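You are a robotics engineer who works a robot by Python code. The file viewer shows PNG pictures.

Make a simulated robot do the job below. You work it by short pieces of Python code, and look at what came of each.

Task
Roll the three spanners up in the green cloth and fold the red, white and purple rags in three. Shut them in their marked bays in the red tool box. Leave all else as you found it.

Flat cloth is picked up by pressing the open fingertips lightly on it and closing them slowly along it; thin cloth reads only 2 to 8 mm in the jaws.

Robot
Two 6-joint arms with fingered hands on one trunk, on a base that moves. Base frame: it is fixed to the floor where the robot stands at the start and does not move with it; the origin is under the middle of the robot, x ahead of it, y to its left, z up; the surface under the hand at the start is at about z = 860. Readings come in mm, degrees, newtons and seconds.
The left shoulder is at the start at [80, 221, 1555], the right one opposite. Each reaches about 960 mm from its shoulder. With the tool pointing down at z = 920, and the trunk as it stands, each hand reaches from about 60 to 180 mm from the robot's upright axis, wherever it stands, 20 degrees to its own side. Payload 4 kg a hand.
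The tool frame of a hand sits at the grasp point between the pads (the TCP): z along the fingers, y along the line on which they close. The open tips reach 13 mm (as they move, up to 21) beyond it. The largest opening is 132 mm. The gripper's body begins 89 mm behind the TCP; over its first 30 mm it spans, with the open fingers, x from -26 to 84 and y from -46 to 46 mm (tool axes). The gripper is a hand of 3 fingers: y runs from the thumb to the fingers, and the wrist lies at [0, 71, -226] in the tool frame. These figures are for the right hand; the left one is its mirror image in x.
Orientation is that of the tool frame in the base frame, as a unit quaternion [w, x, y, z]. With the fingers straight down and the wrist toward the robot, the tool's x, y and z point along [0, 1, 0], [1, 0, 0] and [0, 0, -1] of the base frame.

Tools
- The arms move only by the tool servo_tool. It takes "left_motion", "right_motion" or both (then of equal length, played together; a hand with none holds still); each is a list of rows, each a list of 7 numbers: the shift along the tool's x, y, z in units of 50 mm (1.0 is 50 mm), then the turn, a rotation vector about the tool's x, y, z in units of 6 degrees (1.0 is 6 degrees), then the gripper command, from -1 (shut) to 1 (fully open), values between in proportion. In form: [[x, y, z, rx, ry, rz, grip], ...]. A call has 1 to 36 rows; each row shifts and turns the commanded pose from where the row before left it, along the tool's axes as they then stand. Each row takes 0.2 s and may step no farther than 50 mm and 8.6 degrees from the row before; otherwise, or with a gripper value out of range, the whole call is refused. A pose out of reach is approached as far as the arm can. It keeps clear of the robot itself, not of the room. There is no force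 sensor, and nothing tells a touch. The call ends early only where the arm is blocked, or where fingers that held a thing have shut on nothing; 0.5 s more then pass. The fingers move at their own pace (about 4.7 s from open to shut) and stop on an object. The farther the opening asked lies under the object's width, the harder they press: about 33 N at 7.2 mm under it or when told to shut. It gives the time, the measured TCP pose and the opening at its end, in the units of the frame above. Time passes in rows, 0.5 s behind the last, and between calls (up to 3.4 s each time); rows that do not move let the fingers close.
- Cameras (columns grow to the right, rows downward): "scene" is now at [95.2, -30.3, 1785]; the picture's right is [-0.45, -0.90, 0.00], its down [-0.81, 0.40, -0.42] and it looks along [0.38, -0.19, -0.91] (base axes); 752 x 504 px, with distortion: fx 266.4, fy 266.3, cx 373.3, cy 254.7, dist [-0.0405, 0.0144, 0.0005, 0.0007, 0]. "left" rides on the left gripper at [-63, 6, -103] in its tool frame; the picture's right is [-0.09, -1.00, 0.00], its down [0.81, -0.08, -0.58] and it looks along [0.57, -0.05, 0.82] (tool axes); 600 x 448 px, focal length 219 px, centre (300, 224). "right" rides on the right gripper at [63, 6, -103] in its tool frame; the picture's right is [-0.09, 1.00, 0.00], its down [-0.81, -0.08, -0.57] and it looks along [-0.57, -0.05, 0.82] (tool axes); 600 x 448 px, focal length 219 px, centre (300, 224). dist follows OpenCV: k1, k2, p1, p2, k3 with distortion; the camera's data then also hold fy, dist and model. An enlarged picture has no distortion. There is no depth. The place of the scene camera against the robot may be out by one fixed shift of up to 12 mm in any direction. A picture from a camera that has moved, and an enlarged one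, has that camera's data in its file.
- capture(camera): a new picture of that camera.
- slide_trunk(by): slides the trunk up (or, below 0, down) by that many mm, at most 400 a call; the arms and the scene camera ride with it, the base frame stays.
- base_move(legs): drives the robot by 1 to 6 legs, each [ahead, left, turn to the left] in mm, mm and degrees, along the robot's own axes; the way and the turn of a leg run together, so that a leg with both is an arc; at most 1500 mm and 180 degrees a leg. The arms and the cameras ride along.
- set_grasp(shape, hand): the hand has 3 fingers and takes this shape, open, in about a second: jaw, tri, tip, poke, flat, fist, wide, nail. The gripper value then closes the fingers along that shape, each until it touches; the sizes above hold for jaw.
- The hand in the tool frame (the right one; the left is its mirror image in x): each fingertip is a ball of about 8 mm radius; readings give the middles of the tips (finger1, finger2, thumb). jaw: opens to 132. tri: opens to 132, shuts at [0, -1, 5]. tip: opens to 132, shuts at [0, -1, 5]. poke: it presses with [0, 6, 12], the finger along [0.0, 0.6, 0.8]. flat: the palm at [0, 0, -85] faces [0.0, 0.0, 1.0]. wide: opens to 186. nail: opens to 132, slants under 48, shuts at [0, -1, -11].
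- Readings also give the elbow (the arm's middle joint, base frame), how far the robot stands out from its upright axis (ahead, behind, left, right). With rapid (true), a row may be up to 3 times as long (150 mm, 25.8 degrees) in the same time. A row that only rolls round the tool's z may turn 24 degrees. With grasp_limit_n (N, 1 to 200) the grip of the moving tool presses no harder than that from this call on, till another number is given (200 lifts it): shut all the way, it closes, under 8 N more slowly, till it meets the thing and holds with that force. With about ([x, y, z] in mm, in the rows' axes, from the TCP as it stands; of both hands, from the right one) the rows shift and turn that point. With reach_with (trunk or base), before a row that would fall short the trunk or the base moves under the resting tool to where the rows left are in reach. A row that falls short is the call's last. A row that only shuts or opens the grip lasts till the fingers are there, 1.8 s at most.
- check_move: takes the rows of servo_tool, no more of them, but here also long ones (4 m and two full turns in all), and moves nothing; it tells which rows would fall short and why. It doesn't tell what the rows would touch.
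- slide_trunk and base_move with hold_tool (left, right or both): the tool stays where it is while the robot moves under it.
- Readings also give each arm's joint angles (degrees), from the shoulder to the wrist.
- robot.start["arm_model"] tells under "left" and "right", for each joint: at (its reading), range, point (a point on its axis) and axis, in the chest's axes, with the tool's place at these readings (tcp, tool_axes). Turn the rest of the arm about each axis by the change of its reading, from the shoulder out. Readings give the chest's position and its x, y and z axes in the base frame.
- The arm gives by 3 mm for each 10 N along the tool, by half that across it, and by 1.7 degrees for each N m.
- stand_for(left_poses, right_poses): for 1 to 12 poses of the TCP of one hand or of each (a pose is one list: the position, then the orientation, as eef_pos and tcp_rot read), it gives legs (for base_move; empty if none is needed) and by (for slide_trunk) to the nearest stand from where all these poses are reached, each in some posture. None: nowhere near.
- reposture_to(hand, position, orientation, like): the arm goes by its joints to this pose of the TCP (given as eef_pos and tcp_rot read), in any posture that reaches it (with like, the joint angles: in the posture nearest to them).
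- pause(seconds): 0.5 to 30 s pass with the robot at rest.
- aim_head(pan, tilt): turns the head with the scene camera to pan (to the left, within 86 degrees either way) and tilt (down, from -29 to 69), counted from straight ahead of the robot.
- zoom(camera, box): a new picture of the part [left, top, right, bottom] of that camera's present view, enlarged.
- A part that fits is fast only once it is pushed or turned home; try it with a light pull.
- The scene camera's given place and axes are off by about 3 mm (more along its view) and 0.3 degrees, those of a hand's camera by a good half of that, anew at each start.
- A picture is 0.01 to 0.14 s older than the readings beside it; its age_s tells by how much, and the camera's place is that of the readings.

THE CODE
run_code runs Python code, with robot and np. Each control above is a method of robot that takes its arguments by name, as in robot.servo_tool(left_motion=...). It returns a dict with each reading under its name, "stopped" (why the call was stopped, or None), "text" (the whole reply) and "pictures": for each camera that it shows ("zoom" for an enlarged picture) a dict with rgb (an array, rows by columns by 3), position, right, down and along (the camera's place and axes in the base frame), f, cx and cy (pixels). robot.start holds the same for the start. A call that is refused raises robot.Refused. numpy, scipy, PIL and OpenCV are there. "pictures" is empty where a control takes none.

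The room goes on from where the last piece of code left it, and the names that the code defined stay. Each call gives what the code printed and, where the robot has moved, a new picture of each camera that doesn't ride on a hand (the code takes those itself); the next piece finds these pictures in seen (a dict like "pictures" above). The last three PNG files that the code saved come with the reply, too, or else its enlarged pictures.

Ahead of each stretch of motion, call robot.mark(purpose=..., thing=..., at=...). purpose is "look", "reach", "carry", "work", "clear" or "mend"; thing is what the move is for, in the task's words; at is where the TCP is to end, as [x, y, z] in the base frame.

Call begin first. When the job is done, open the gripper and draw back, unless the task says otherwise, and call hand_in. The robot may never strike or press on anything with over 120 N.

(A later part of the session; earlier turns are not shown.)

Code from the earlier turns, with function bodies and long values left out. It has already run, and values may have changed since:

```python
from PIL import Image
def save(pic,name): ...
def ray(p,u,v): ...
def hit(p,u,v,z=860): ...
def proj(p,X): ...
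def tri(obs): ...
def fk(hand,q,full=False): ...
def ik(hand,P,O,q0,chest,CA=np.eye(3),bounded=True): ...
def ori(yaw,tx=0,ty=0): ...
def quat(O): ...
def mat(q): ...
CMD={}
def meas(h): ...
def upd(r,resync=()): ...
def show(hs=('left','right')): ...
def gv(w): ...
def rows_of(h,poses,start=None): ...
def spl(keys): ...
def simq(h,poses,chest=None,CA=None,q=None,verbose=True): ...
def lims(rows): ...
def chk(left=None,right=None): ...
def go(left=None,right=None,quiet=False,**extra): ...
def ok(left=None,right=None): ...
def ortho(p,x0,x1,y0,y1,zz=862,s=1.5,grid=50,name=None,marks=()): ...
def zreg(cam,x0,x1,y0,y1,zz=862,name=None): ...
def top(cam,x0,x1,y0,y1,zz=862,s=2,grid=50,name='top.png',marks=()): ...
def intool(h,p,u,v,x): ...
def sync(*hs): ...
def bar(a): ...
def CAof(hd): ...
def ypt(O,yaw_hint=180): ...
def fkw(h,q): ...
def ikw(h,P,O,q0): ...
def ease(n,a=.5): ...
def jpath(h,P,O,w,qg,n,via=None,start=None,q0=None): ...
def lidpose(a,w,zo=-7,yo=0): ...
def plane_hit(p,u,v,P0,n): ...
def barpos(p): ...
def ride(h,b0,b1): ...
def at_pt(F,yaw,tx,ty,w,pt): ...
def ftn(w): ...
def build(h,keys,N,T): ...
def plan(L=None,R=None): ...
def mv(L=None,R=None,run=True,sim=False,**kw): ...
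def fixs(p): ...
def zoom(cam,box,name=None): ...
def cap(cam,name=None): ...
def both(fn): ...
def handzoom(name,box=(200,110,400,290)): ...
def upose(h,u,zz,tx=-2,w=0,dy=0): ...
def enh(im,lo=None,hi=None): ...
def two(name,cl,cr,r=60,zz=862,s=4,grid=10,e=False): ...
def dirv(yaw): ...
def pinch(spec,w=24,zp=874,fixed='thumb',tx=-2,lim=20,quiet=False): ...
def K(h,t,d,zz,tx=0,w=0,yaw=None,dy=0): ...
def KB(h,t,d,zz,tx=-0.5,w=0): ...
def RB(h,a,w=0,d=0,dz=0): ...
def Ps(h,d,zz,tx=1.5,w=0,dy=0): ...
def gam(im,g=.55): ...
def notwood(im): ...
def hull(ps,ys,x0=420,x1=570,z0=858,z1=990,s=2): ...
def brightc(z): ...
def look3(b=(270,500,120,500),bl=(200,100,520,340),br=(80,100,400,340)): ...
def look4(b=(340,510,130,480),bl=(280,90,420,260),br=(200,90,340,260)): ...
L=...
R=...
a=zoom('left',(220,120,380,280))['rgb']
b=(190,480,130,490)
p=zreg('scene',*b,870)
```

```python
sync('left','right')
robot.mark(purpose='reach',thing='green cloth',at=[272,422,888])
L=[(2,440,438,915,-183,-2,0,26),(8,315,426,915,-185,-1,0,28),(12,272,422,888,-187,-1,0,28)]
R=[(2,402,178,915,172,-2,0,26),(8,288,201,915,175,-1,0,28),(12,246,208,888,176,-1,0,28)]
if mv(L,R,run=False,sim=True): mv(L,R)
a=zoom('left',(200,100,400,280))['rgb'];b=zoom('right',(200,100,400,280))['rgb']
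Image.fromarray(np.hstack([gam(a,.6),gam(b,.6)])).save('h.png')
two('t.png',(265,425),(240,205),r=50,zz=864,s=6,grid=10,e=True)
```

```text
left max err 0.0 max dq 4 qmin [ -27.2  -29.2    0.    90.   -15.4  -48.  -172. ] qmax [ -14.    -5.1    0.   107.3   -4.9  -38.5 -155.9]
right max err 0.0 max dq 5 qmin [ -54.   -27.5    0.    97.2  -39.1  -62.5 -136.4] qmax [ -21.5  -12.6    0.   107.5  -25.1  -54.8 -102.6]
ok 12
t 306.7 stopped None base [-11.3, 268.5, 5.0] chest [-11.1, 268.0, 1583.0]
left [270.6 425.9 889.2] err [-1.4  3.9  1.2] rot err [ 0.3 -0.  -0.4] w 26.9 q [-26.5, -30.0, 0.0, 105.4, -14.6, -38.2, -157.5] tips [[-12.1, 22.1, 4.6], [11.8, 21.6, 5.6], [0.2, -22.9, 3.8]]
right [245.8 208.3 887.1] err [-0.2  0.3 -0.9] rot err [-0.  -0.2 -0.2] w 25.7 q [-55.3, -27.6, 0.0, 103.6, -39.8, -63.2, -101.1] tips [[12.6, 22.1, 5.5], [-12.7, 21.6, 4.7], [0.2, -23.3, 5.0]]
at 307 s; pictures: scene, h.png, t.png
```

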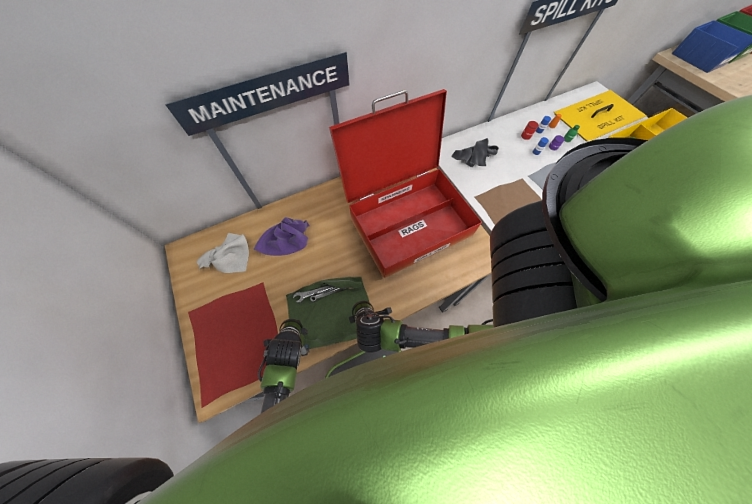

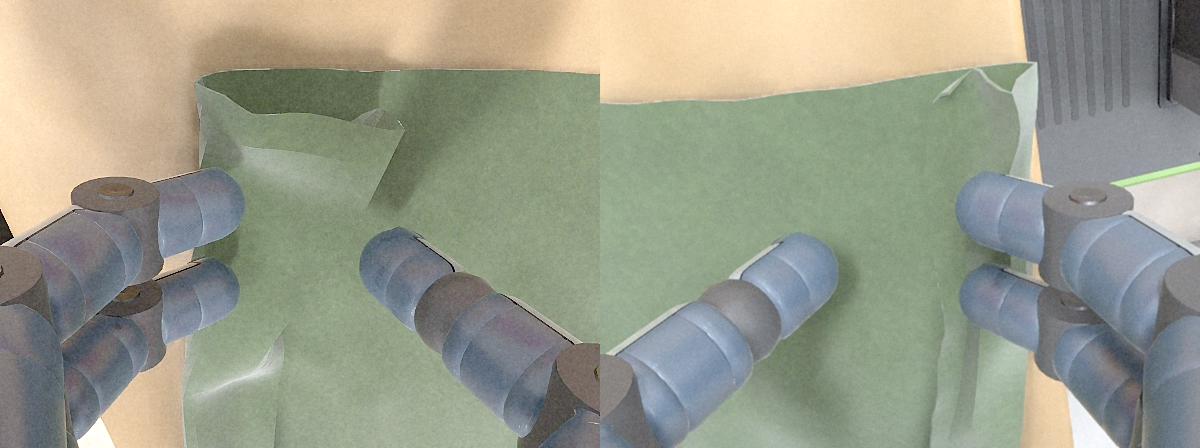

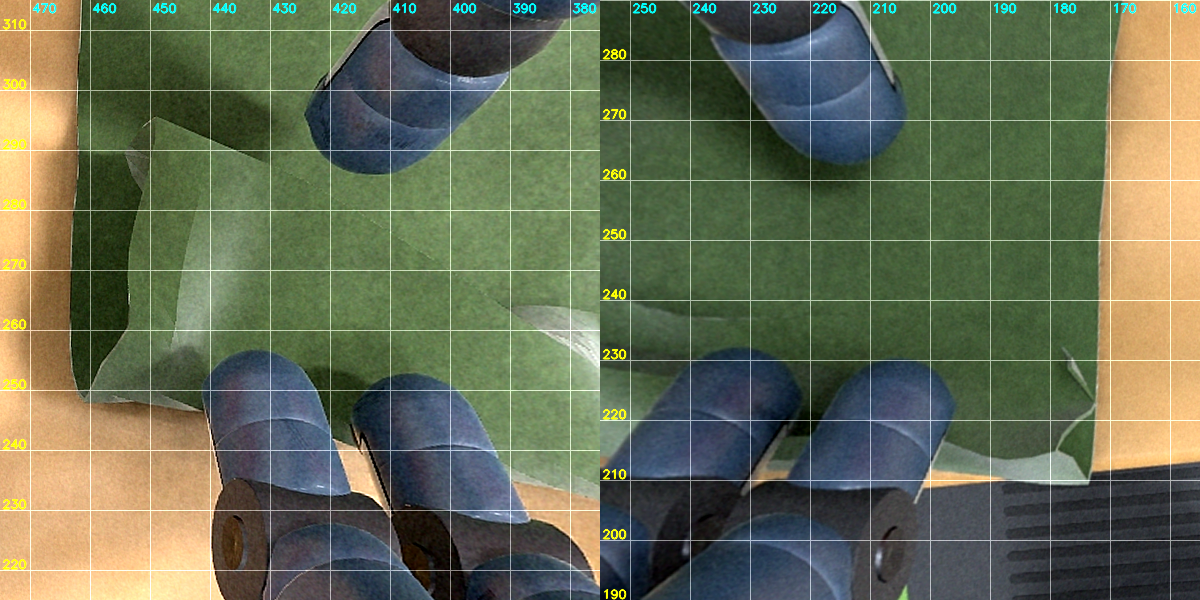

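```python
robot.mark(purpose='reach',thing='green cloth',at=[283,423,873])
r=pinch({'left':(271,424,-187),'right':(243,208,176)},w=27,zp=872.8,fixed='thumb',tx=-1,lim=20)
if not r['stopped']:
    robot.mark(purpose='work',thing='green cloth',at=[300,421,915])
    pl,pr=CMD['left'][0],CMD['right'][0]
    mv([(2,pl[0]+2,pl[1],882,-187,-1,0,0),(6,pl[0]+22,pl[1]-2.5,920,-186,-1,0,0)],[(2,pr[0]+2,pr[1],882,176,-1,0,0),(6,pr[0]+22,pr[1]-2.5,920,175,-1,0,0)])
look3(b=(190,480,130,490),bl=(200,60,600,360),br=(0,60,400,360))
```

```text
t 309.5 stopped None base [-11.3, 268.5, 5.0] chest [-11.2, 268.1, 1583.1]
left [282.5 426.2 873.4] err [-0.8  3.7  0.6] rot err [ 0.3 -0.  -0.4] w 9.5 q [-25.0, -27.5, 0.0, 101.1, -13.7, -36.1, -159.1] tips [[-11.9, 6.7, 3.5], [11.9, 7.2, 2.0], [0.2, -4.8, -1.2]]
right [255.4 207.5 872.6] err [ 0.   0.4 -0.2] rot err [-0.  -0.2 -0.2] w 3.4 q [-52.5, -26.2, 0.0, 100.2, -40.0, -59.9, -102.0] tips [[11.9, 4.1, 3.3], [-12.0, 4.3, 1.4], [0.1, -1.2, -0.9]]
t 311.4 stopped None base [-11.3, 268.5, 5.0] chest [-10.8, 268.0, 1583.0]
left [304.6 422.9 921. ] err [-0.7  2.9  1. ] rot err [ 0.3 -0.  -0.6] w 9.5 q [-24.0, -26.6, 0.0, 109.0, -11.3, -44.7, -162.4] tips [[-11.9, 6.7, 3.5], [11.9, 7.2, 2.0], [0.2, -4.8, -1.2]]
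right [277.2 205.1 918.8] err [-0.2  0.5 -1.2] rot err [ 0.  -0.1  0.1] w 0.0 q [-46.8, -26.8, 0.0, 108.7, -36.2, -63.2, -111.8] tips [[11.6, 5.0, 4.9], [-12.4, 5.6, 5.0], [0.5, -2.6, 2.7]]
at 312 s; pictures: scene, h.png, o.png
```

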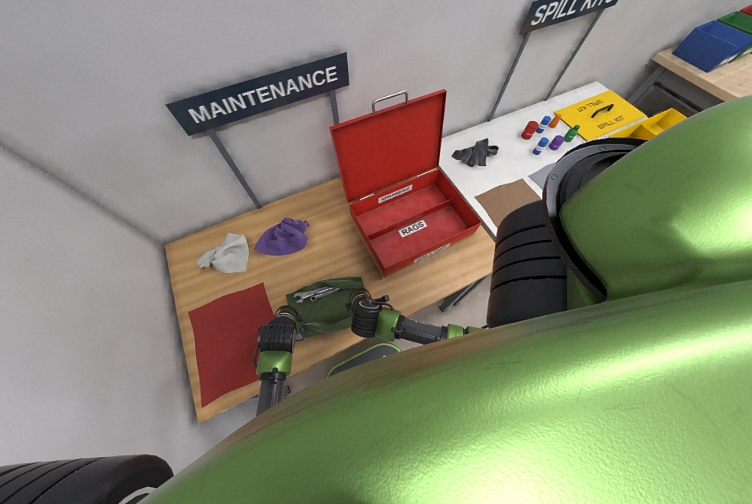

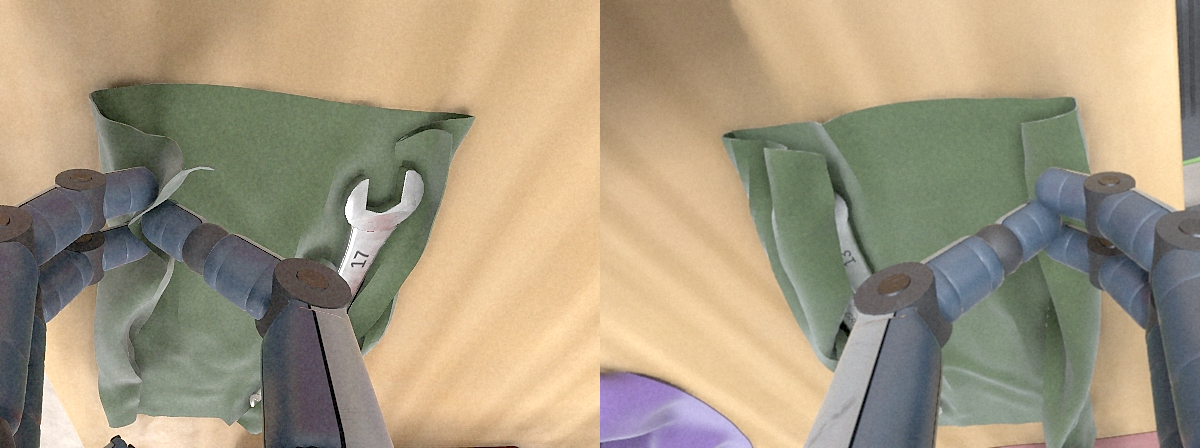

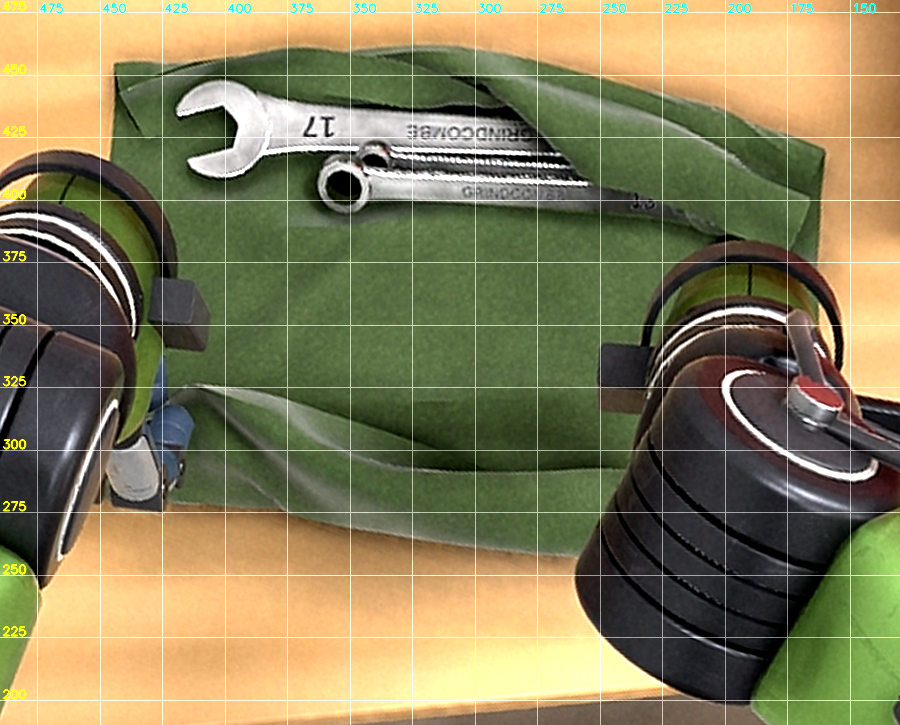

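```python
robot.mark(purpose='mend',thing='green cloth',at=[268,203,890])
mv(None,[(6,268,203,892,175,-1,0,24)])
b=zoom('right',(200,100,400,280))['rgb']
bb=(220,320,150,250);o=enh(ortho(zreg('right',*bb,865),*bb,865,4.48,10))
Image.fromarray(np.hstack([gam(b,.6),o])).save('h.png')
```

```text
t 313.2 stopped None base [-11.3, 268.5, 5.0] chest [-10.9, 267.9, 1583.0]
right [268.  204.  890.8] err [ 0.   1.  -1.2] rot err [ 0.  -0.1  0.1] w 22.9 q [-48.8, -26.5, 0.0, 103.7, -38.3, -60.5, -106.8] tips [[12.2, 19.9, 5.6], [-11.3, 20.4, 4.5], [0.5, -20.4, 5.1]]
at 313 s; pictures: scene, h.png
```

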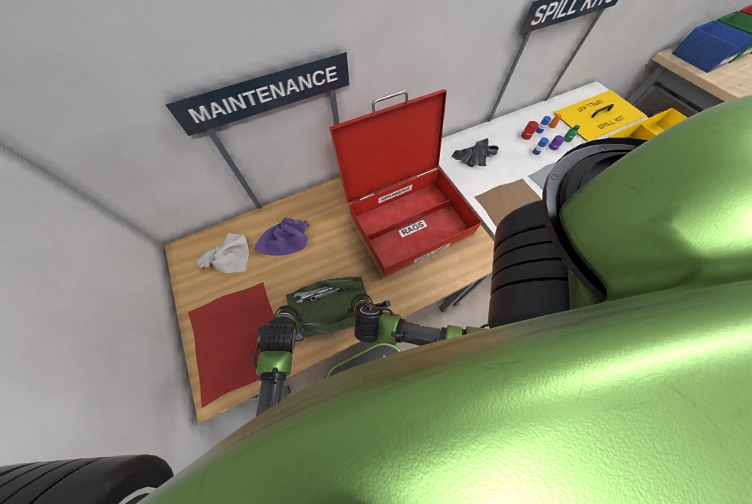

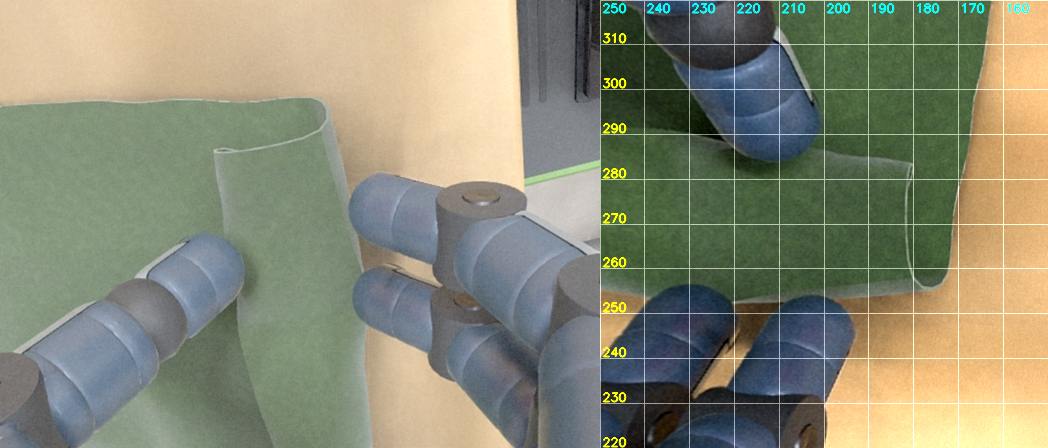

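```python
robot.mark(purpose='mend',thing='green cloth',at=[270,204,873])
r=pinch({'right':(263.5,204,175)},w=22,zp=872.8,fixed='thumb',tx=-2,lim=20)
if not r['stopped']:
    robot.mark(purpose='work',thing='green cloth',at=[285,204,920])
    pr=CMD['right'][0]
    mv(None,[(2,pr[0]+1,pr[1],882,175,-2,0,0),(6,pr[0]+10,pr[1],920,175,-1,0,0)])
look3(b=(190,480,130,490),bl=(200,60,600,360),br=(0,60,400,360))
```

```text
t 315.8 stopped None base [-11.3, 268.5, 5.0] chest [-11.2, 268.0, 1583.1]
right [273.1 203.6 872.4] err [-0.5  0.5 -0.4] rot err [ 0.2 -0.2 -0. ] w 7.8 q [-46.5, -25.0, 0.0, 99.7, -37.6, -57.3, -107.5] tips [[12.2, 8.1, 3.0], [-12.4, 7.4, 2.7], [0.7, -4.6, 0.7]]
t 317.6 stopped None base [-11.3, 268.5, 5.0] chest [-10.8, 268.1, 1583.0]
right [282.9 203.4 918.9] err [-0.7  0.3 -1.1] rot err [-0.  -0.   0.1] w 7.0 q [-45.1, -26.4, 0.0, 108.5, -35.6, -62.4, -113.5] tips [[11.8, 7.0, 4.3], [-12.6, 7.3, 2.9], [0.7, -4.6, 0.7]]
at 318 s; pictures: scene, h.png, o.png
```

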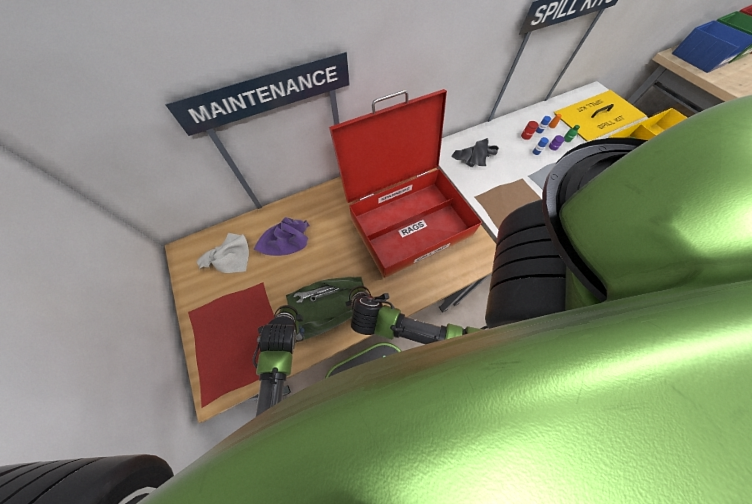

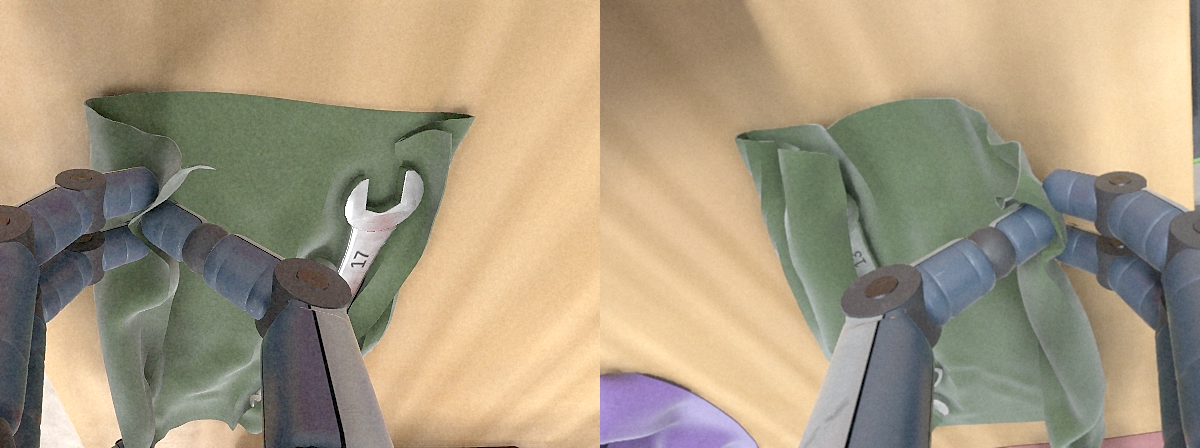

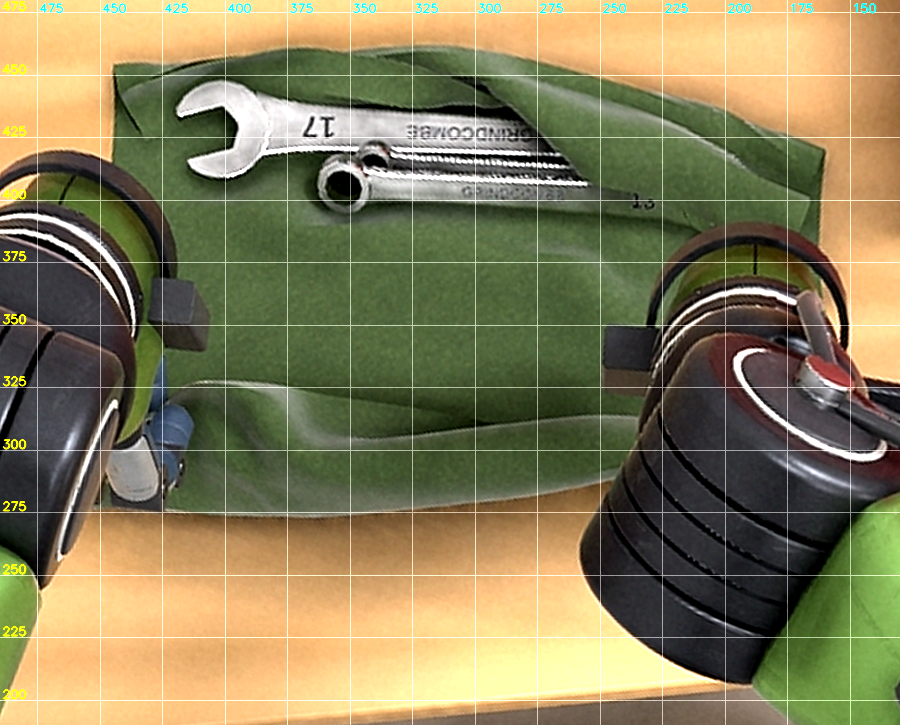

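```python
robot.mark(purpose='work',thing='green cloth',at=[562,395,895])
L=[(4,350,417,962,-185,0,0,0),(9,430,408,985,-183,1,0,0),(14,510,400,950,-181,3,0,0),(19,560,395,897,-180,3,0,0)]
R=[(4,320,199,942,175,0,0,0),(9,385,192,955,175,1,0,0),(14,450,186,935,175,3,0,0),(19,490,181,897,176,3,0,0)]
if mv(L,R,run=False,sim=True): mv(L,R)
look3(b=(350,610,130,490),bl=(0,60,400,360),br=(200,60,600,360))
```

```text
left max err 0.0 max dq 5 qmin [ -23.8  -25.     0.    65.9  -14.8  -56.7 -165.7] qmax [ -18.1   12.2    0.   111.7   -9.3  -37.  -158.4]
right max err 0.0 max dq 3 qmin [ -42.5  -25.7    0.    84.5  -34.5  -62.  -141.6] qmax [ -17.1   -3.2    0.   110.4  -25.3  -44.4 -116.8]
ok 19
t 322.0 stopped None base [-11.2, 268.5, 5.0] chest [-8.1, 268.0, 1583.0]
left [559.8 395.9 896.8] err [-0.2  0.9 -0.2] rot err [ 0.   0.2 -0.6] w 9.5 q [-17.9, 11.1, 0.0, 67.9, -13.7, -37.6, -160.0] tips [[-11.9, 6.7, 3.5], [11.9, 7.2, 2.0], [0.2, -4.8, -1.2]]
right [490.5 181.  896.6] err [ 0.5  0.  -0.4] rot err [ 0.  -0.2  0. ] w 7.0 q [-17.5, -4.1, 0.0, 85.7, -26.0, -44.4, -140.8] tips [[11.8, 7.0, 4.3], [-12.6, 7.3, 2.9], [0.7, -4.6, 0.7]]
at 322 s; pictures: scene, h.png, o.png
```

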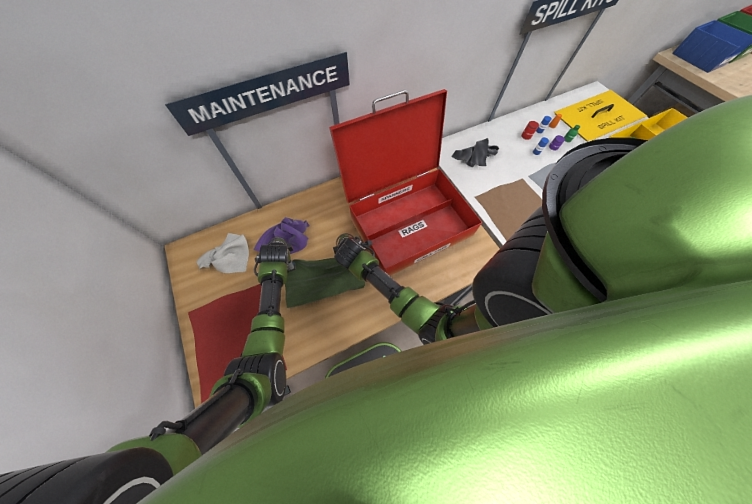

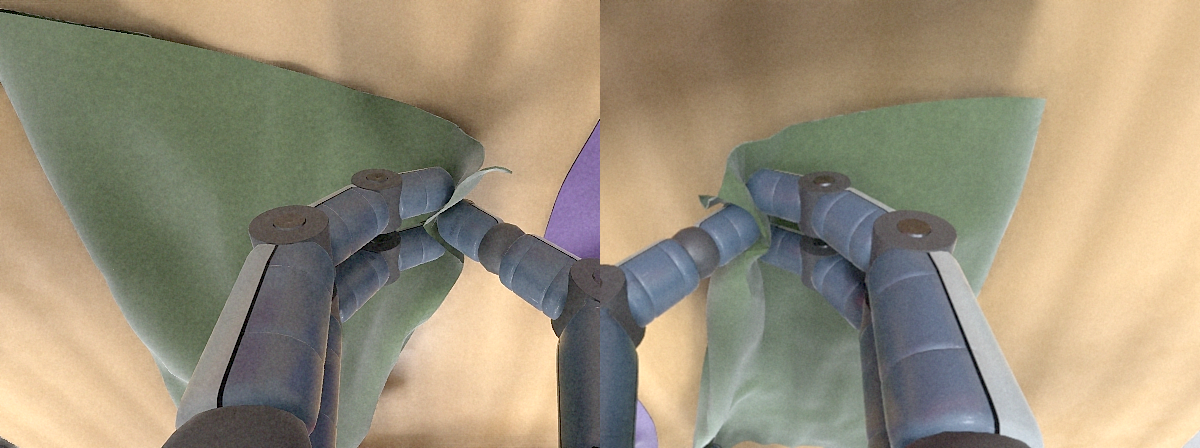

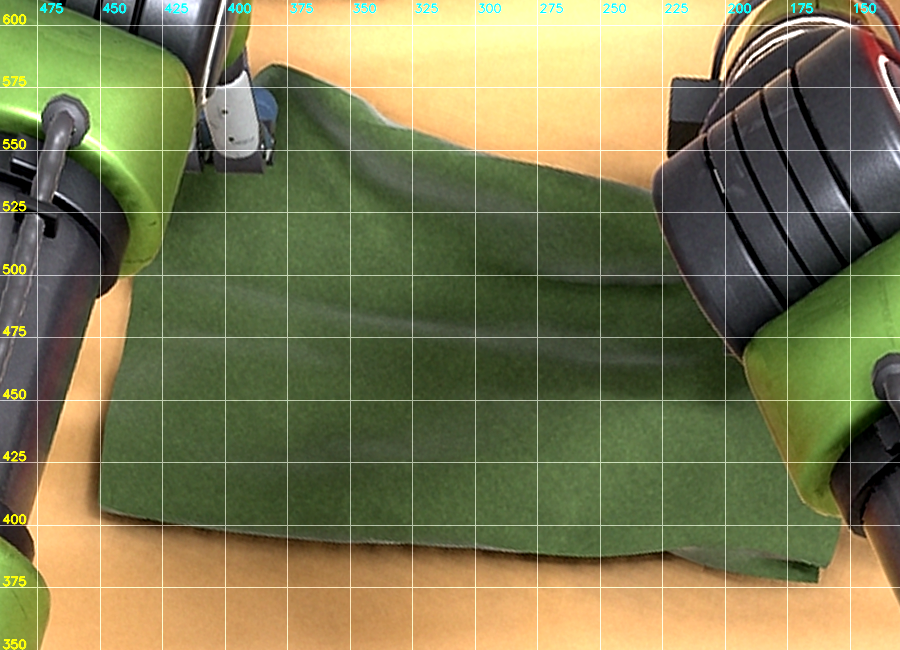

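```python
robot.mark(purpose='reach',thing='spanners in green cloth',at=[426,332,915])
print(np.round(ori(180,0,7)[:,2],2))
L=[(2,563,395,886,-180,3,0,0),(5,564,395,885,-180,3,0,16),(6,565,395,888,-180,3,0,22),(9,562,392,922,-180,1,0,36),(14,470,350,935,-182,0,-5,62),(18,426,332,915,-183,0,-7,69)]
R=[(2,494,181,886,176,3,0,0),(5,495,181,885,176,3,0,16),(6,496,181,888,176,3,0,22),(9,494,184,922,176,1,0,36),(14,440,226,935,175,0,5,60),(18,415,243,915,174,0,7,62)]
print(np.round(ori(-183,0,-7)[:,2],2),np.round(ori(174,0,7)[:,2],2))
mv(L,R,run=False,sim=True)
```

```text
[-0.  -0.1 -1. ]
[ 0.   0.1 -1. ] [-0.  -0.1 -1. ]
left max err 0.0 max dq 4 qmin [ -36.4   -2.5    0.    62.4  -28.6  -54.7 -160.8] qmax [ -18.    13.3    0.    88.3  -12.6  -34.6 -143.6]
right max err 0.0 max dq 3 qmin [ -35.4   -5.1    0.    81.5  -36.1  -64.  -145.5] qmax [ -16.8   -2.2    0.    93.4  -21.8  -42.4 -126. ]
ok 18
at 322 s; pictures: scene
```

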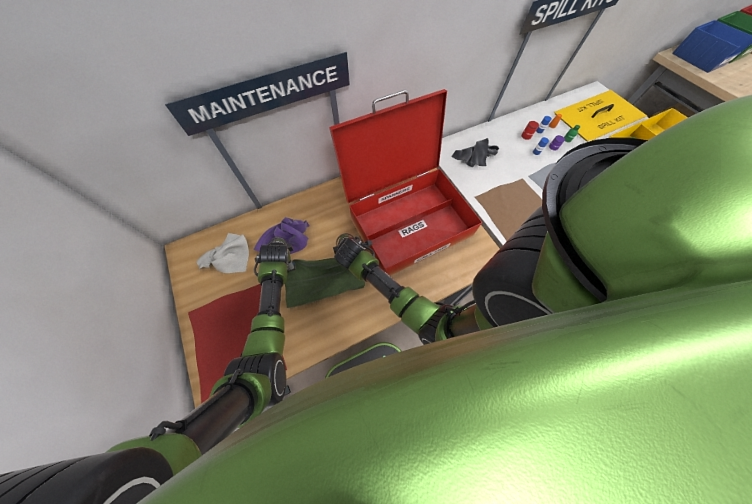

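```python
L=[(2,563,395,886,-180,3,0,0),(5,564,395,885,-180,3,0,16),(6,565,395,888,-180,3,0,22),(9,562,392,922,-180,1,0,36),(14,470,350,935,-182,0,4,62),(18,426,334,915,-183,0,5,69)]
R=[(2,494,181,886,176,3,0,0),(5,495,181,885,176,3,0,16),(6,496,181,888,176,3,0,22),(9,494,184,922,176,1,0,36),(14,440,224,935,175,0,-4,60),(18,415,240,915,174,0,-5,62)]
if mv(L,R,run=False,sim=True): mv(L,R)
a=cap('left')['rgb'];c=cap('right')['rgb'];Image.fromarray(np.hstack([gam(a,.7),gam(c,.7)])).save('h.png')
two('t.png',(430,360),(420,215),r=75,zz=866,s=4,grid=10,e=True)
b=(350,610,130,490);p=zreg('scene',*b,870);Image.fromarray(enh(ortho(p,*b,866,2.5,25))).save('o.png')
```

```text
left max err 0.0 max dq 5 qmin [ -29.    -5.7    0.    62.4  -15.7  -49.4 -160.8] qmax [ -18.    13.3    0.    91.2  -10.9  -34.6 -151.3]
right max err 0.0 max dq 3 qmin [ -28.9  -10.     0.    81.5  -26.8  -54.7 -145.5] qmax [ -16.8   -2.2    0.    97.2  -21.6  -42.4 -128.1]
ok 18
t 327.7 stopped None base [-11.3, 268.5, 5.0] chest [-9.5, 268.0, 1583.0]
left [424.3 335.6 915.5] err [-1.7  1.6  0.5] rot err [-0.   0.  -0.7] w 69.0 q [-28.9, -6.5, 0.0, 91.9, -12.7, -46.6, -152.5] tips [[-11.9, 42.7, 7.2], [11.6, 42.0, 5.0], [0.9, -43.1, 3.8]]
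right [415.5 240.6 914.6] err [ 0.5  0.6 -0.4] rot err [ 0.  -0.2 -0.1] w 61.2 q [-29.4, -10.4, 0.0, 95.3, -27.4, -53.1, -127.3] tips [[12.4, 38.9, 5.4], [-11.6, 38.5, 5.1], [0.0, -40.1, 3.8]]
at 328 s; pictures: scene, h.png, t.png, o.png
```

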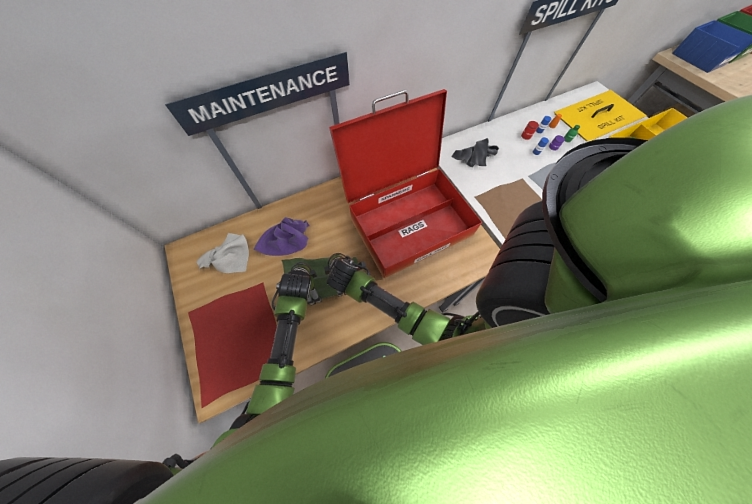

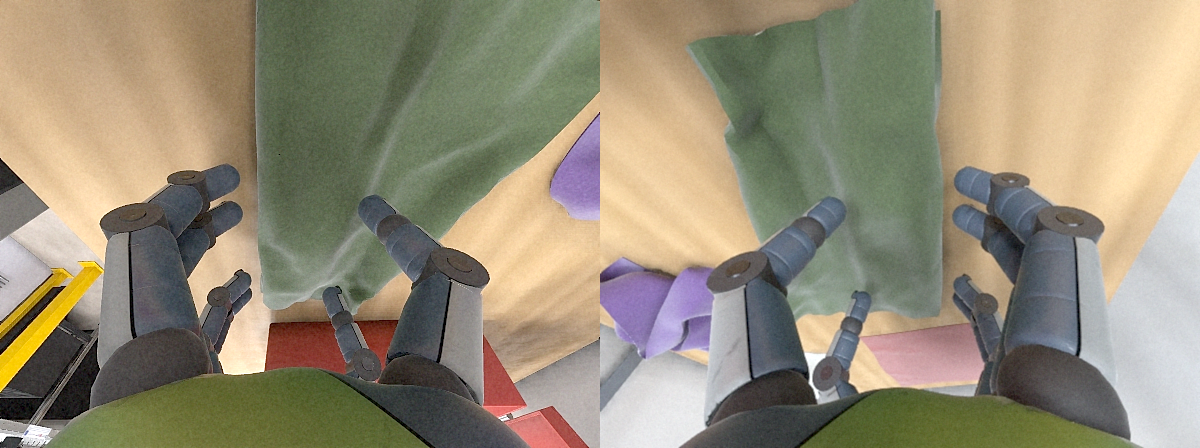

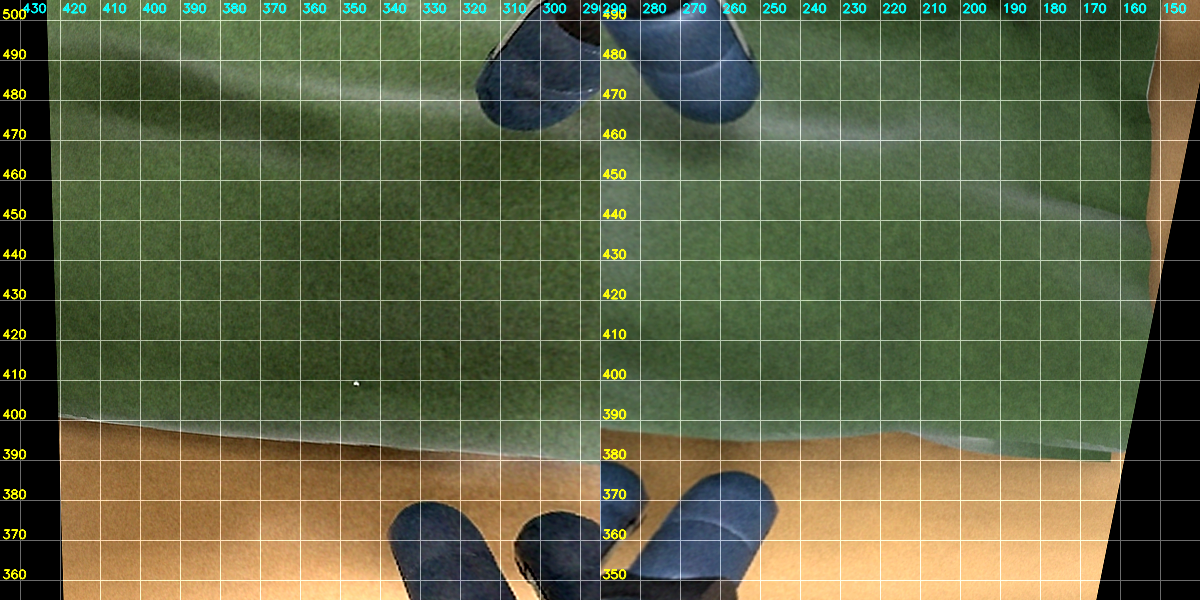

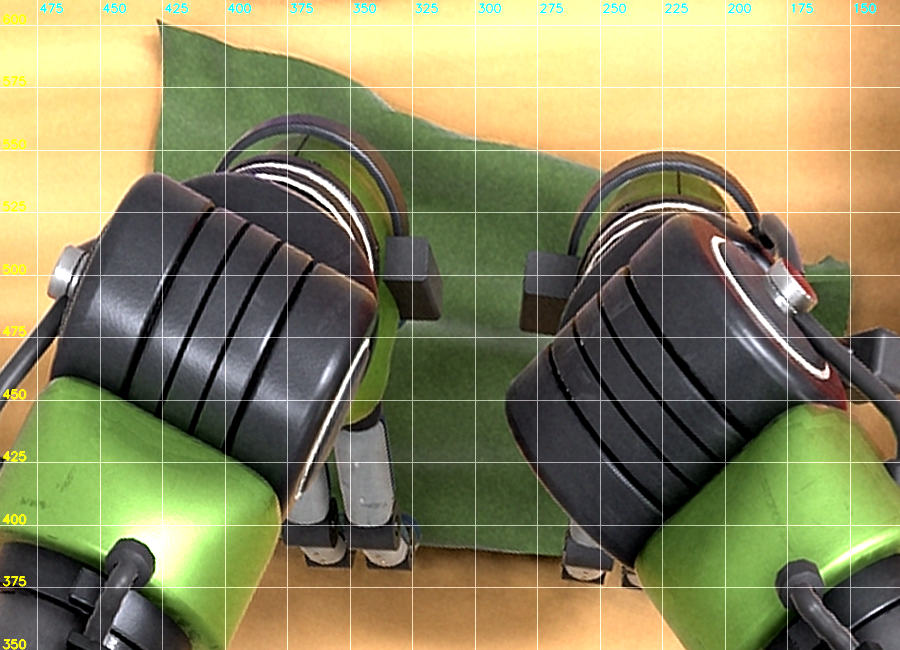

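```python
def grip_roll(spec,z=874.3,wend=20,lim=15,tx=-0.7,fix=1.0,quiet=False):
    """spec: hand->(x,y,yaw,ty,w0); thumbs stand still (fix=1), fingers push"""
    ps={};n=int(np.ceil((max(s[4] for s in spec.values())-wend)/4.8))
    for h,(x,y,yaw,ty,w0) in spec.items():
        O=ori(yaw,tx,ty);p=np.array([x,y,0.]);z0=CMD[h][0][2]
        rows=[(p+[0,0,a],O,w0) for a in(z+(z0-z)*.68,z+(z0-z)*.36,z+4,z)]
        for i in range(1,n+1):
            w=w0+(wend-w0)*i/n;rows.append((p+[0,0,z]+fix*dirv(yaw)*(w0-w)/2,O,w))
        rows+=[(rows[-1][0],O,w) for w in(wend*.7,wend*.4,0,0,0)]
        ps[h]=rows
    return go(ps.get('left'),ps.get('right'),grasp_limit_n=lim,quiet=quiet)
print(dirv(-183))
robot.mark(purpose='reach',thing='spanners in green cloth',at=[450,333,874])
r=grip_roll({'left':(426.5,334,-183,5,69),'right':(415,240,174,-5,62)})
a=cap('left')['rgb'];c=cap('right')['rgb'];Image.fromarray(np.hstack([gam(a,.7),gam(c,.7)])).save('h.png')
handzoom('h2.png',(200,100,400,280))
b=(350,610,130,490);p=zreg('scene',*b,870);Image.fromarray(enh(ortho(p,*b,866,2.5,25))).save('o.png')
```

```text
[ 1.  -0.1 -0. ]
t 332.5 stopped None base [-11.3, 268.5, 5.0] chest [-9.9, 268.1, 1583.1]
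left [448.7 334.5 875.2] err [-2.3  1.8  0.9] rot err [ 0.3  0.3 -0.7] w 10.9 q [-27.4, -0.8, 0.0, 79.2, -12.7, -40.5, -152.6] tips [[-11.8, 12.2, 4.4], [11.8, 12.1, 5.4], [0.5, -8.9, 1.7]]
right [436.6 238.  874.9] err [0.7 0.2 0.6] rot err [ 0.1 -0.2 -0.1] w 13.6 q [-26.6, -6.1, 0.0, 84.5, -27.5, -46.5, -127.0] tips [[12.3, 13.8, 4.0], [-11.4, 10.2, 4.7], [0.2, -11.7, 1.9]]
at 333 s; pictures: scene, h.png, h2.png, o.png
```

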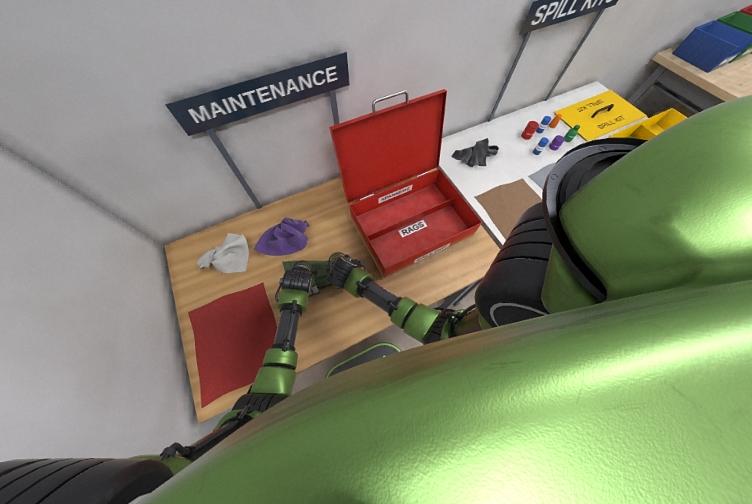

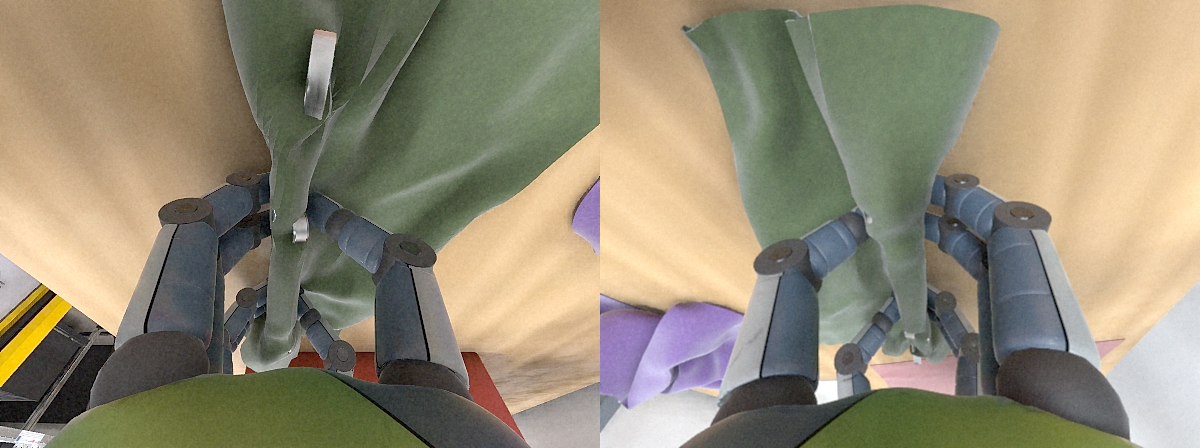

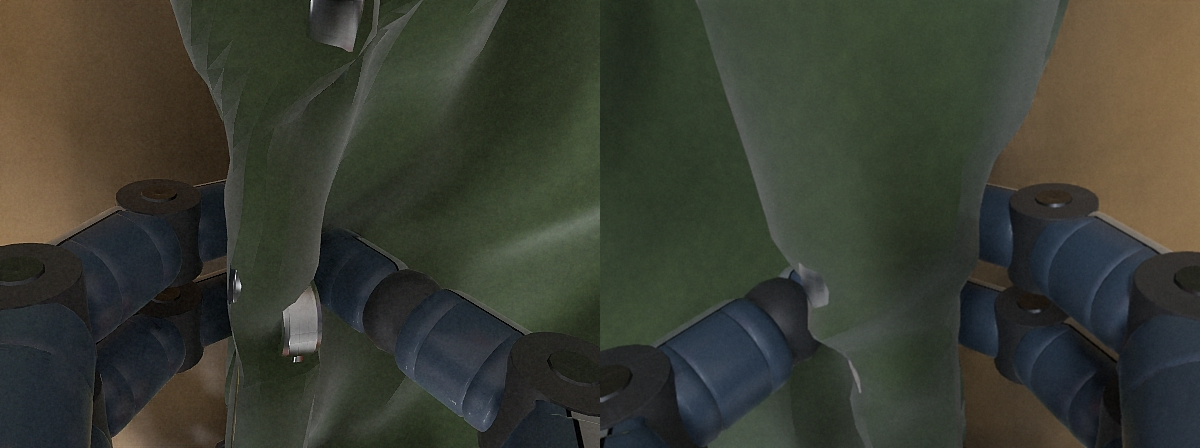

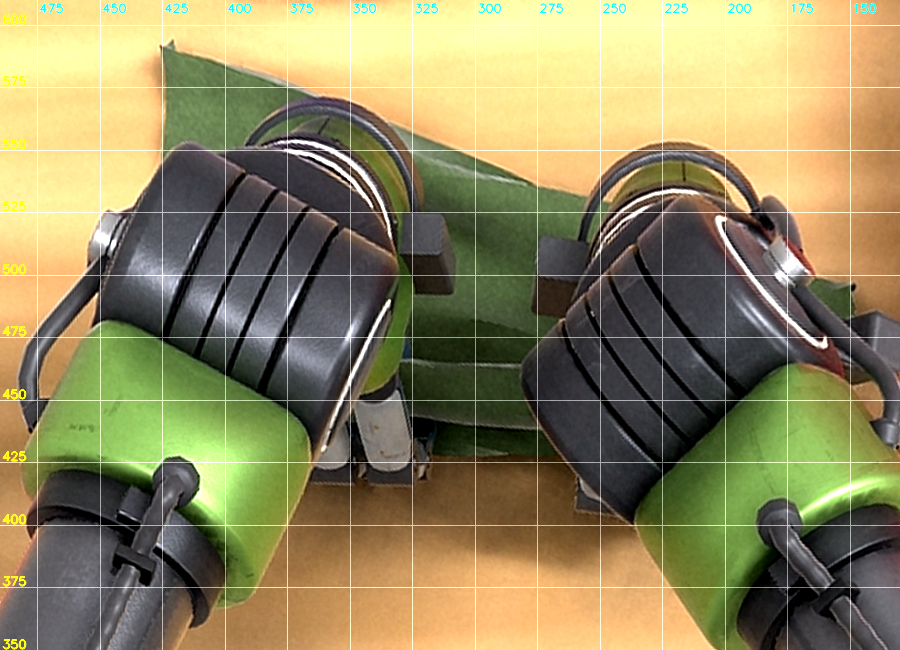

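```python
G0={h:CMD[h][0].copy() for h in('left','right')}
EA=np.array([np.cos(np.radians(-4)),np.sin(np.radians(-4)),0])
def Gk(h,t,d,z,tx=-0.7,w=0,dy=0):
    p=G0[h]+EA*d+np.array([-EA[1],EA[0],0])*dy
    return (t,p[0],p[1],z,-183 if h=='left' else 174,tx,5 if h=='left' else -5,w)
robot.mark(purpose='work',thing='spanners in green cloth',at=[450,333,910])
L,R=both(lambda h:[Gk(h,2,0,880),Gk(h,7,-5,910)])
mv(L,R)
a=cap('left')['rgb'];c=cap('right')['rgb'];Image.fromarray(np.hstack([gam(a,.7),gam(c,.7)])).save('h.png')
p=zreg('scene',380,560,150,460,890);Image.fromarray(gam(p['rgb'],.7)).save('z.png')
```

```text
t 335.3 stopped None base [-11.3, 268.5, 5.0] chest [-9.0, 268.0, 1583.0]
left [444.2 334.6 910.5] err [-1.8  1.5  0.5] rot err [ 0.2  0.2 -0.7] w 10.6 q [-27.7, -3.0, 0.0, 87.7, -11.5, -46.6, -154.2] tips [[-11.8, 12.2, 4.4], [11.5, 14.0, 4.8], [0.5, -8.9, 1.7]]
right [430.9 238.5 909. ] err [ 0.   0.3 -1. ] rot err [ 0.1 -0.2 -0.1] w 13.1 q [-27.2, -8.2, 0.0, 92.6, -25.7, -52.0, -129.7] tips [[12.0, 14.3, 4.7], [-11.4, 10.2, 4.7], [-0.4, -9.6, 1.4]]
at 336 s; pictures: scene, h.png, z.png
```

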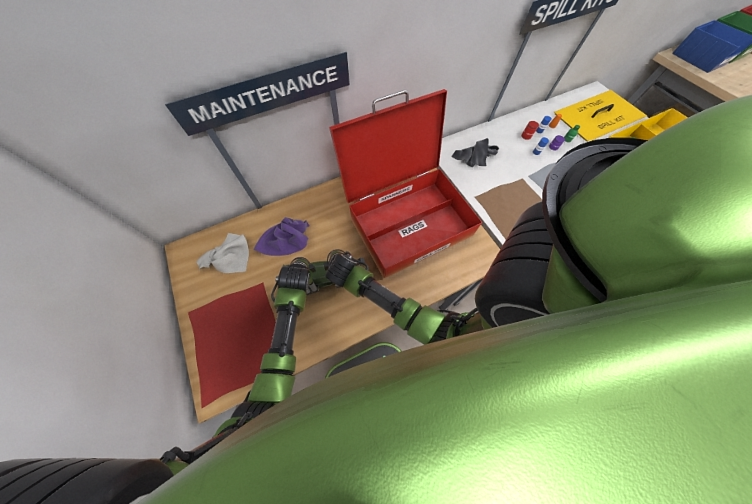

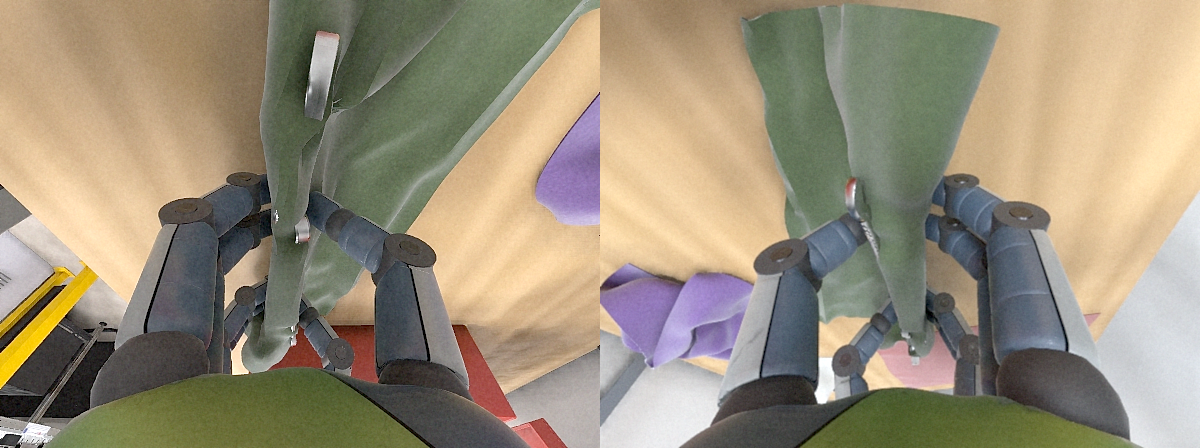

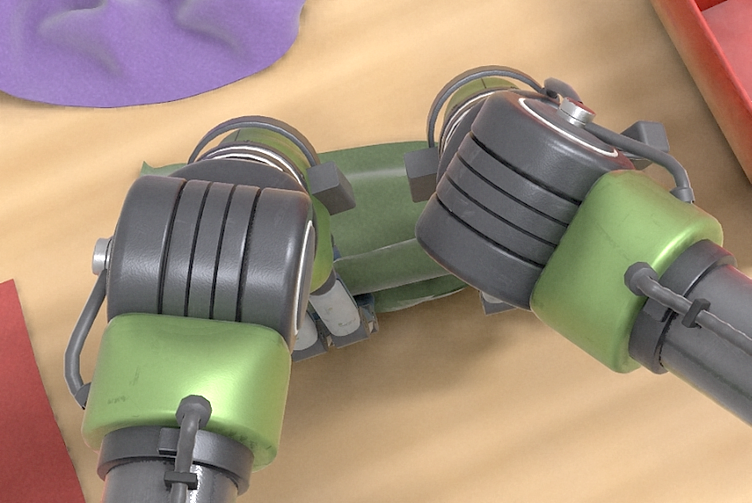

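```python
a=zoom('right',(210,160,330,280))['rgb'];c=zoom('right',(270,270,370,380))['rgb']
Image.fromarray(np.hstack([gam(a,.6),gam(c,.6)])).save('h.png')
a=zoom('left',(240,10,400,170))['rgb'];c=zoom('left',(220,190,360,380))['rgb']
Image.fromarray(np.hstack([gam(a,.6),gam(c,.6)])).save('h2.png')
p=zreg('scene',415,475,255,325,905);Image.fromarray(gam(p['rgb'],.6)).save('z.png')
```

```text
at 338 s; pictures: h.png, h2.png, z.png
```

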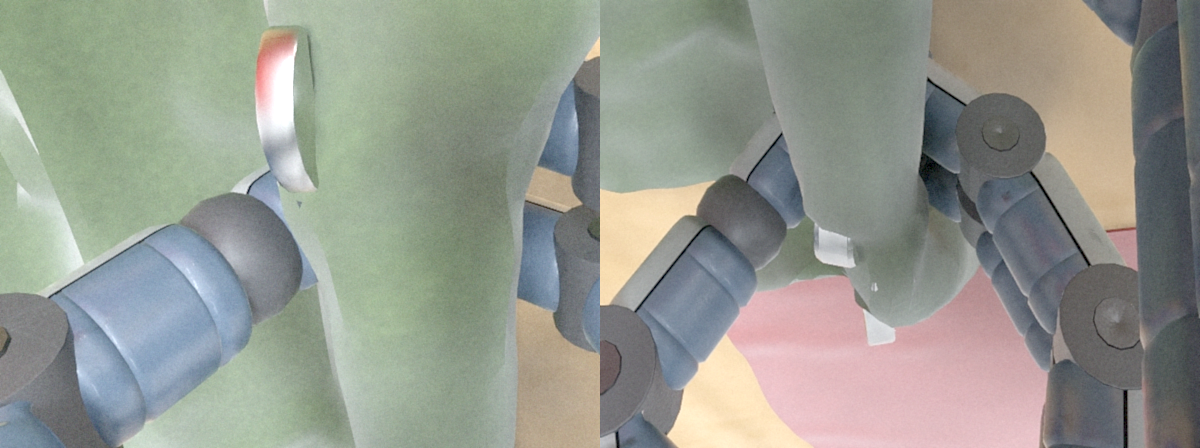

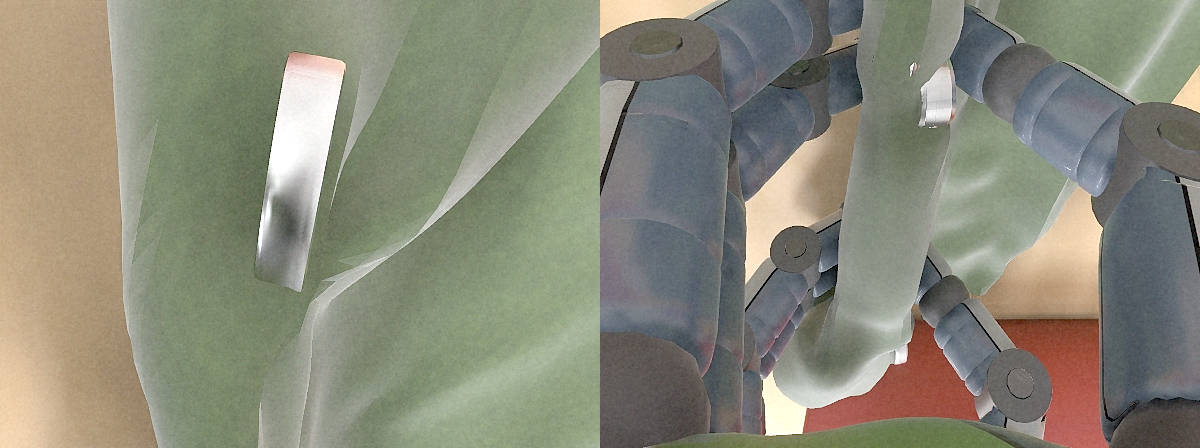

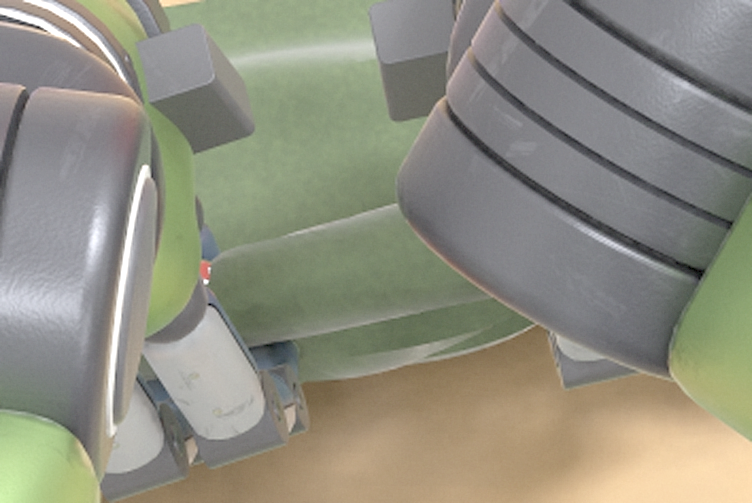

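```python
robot.mark(purpose='work',thing='spanners in green cloth',at=[360,340,1035])
L,R=both(lambda h:[Gk(h,5,-25,965),Gk(h,13,-90,1035)])
if mv(L,R,run=False,sim=True): mv(L,R)
a=cap('left')['rgb'];c=cap('right')['rgb'];Image.fromarray(np.hstack([gam(a,.7),gam(c,.7)])).save('h.png')
p=zreg('scene',280,440,130,480,950);Image.fromarray(gam(p['rgb'],.7)).save('z.png')
```

```text
left max err 0.0 max dq 3 qmin [ -33.2  -14.9    0.    89.2  -13.1  -67.2 -154.2] qmax [ -27.8   -3.     0.   119.4  -11.3  -48.2 -151.9]
right max err 0.0 max dq 3 qmin [ -37.7  -18.2    0.    94.6  -26.5  -74.4 -132.8] qmax [ -27.    -8.3    0.   122.   -23.8  -54.  -129.1]
ok 13
t 341.1 stopped None base [-11.3, 268.5, 5.0] chest [-10.6, 268.0, 1583.0]
left [ 359.2  341.2 1035.6] err [-2.   2.2  0.6] rot err [ 0.2  0.  -0.7] w 10.4 q [-33.2, -15.6, 0.0, 120.3, -12.7, -67.2, -152.8] tips [[-11.8, 12.2, 4.4], [11.5, 14.0, 4.8], [0.0, -8.2, 1.6]]
right [ 345.8  244.7 1034. ] err [-0.3  0.6 -1. ] rot err [ 0.1 -0.3 -0.3] w 12.9 q [-38.5, -18.6, 0.0, 122.3, -27.4, -74.3, -127.9] tips [[12.0, 14.3, 4.7], [-11.4, 10.2, 4.7], [-0.4, -9.6, 1.4]]
at 342 s; pictures: scene, h.png, z.png
```

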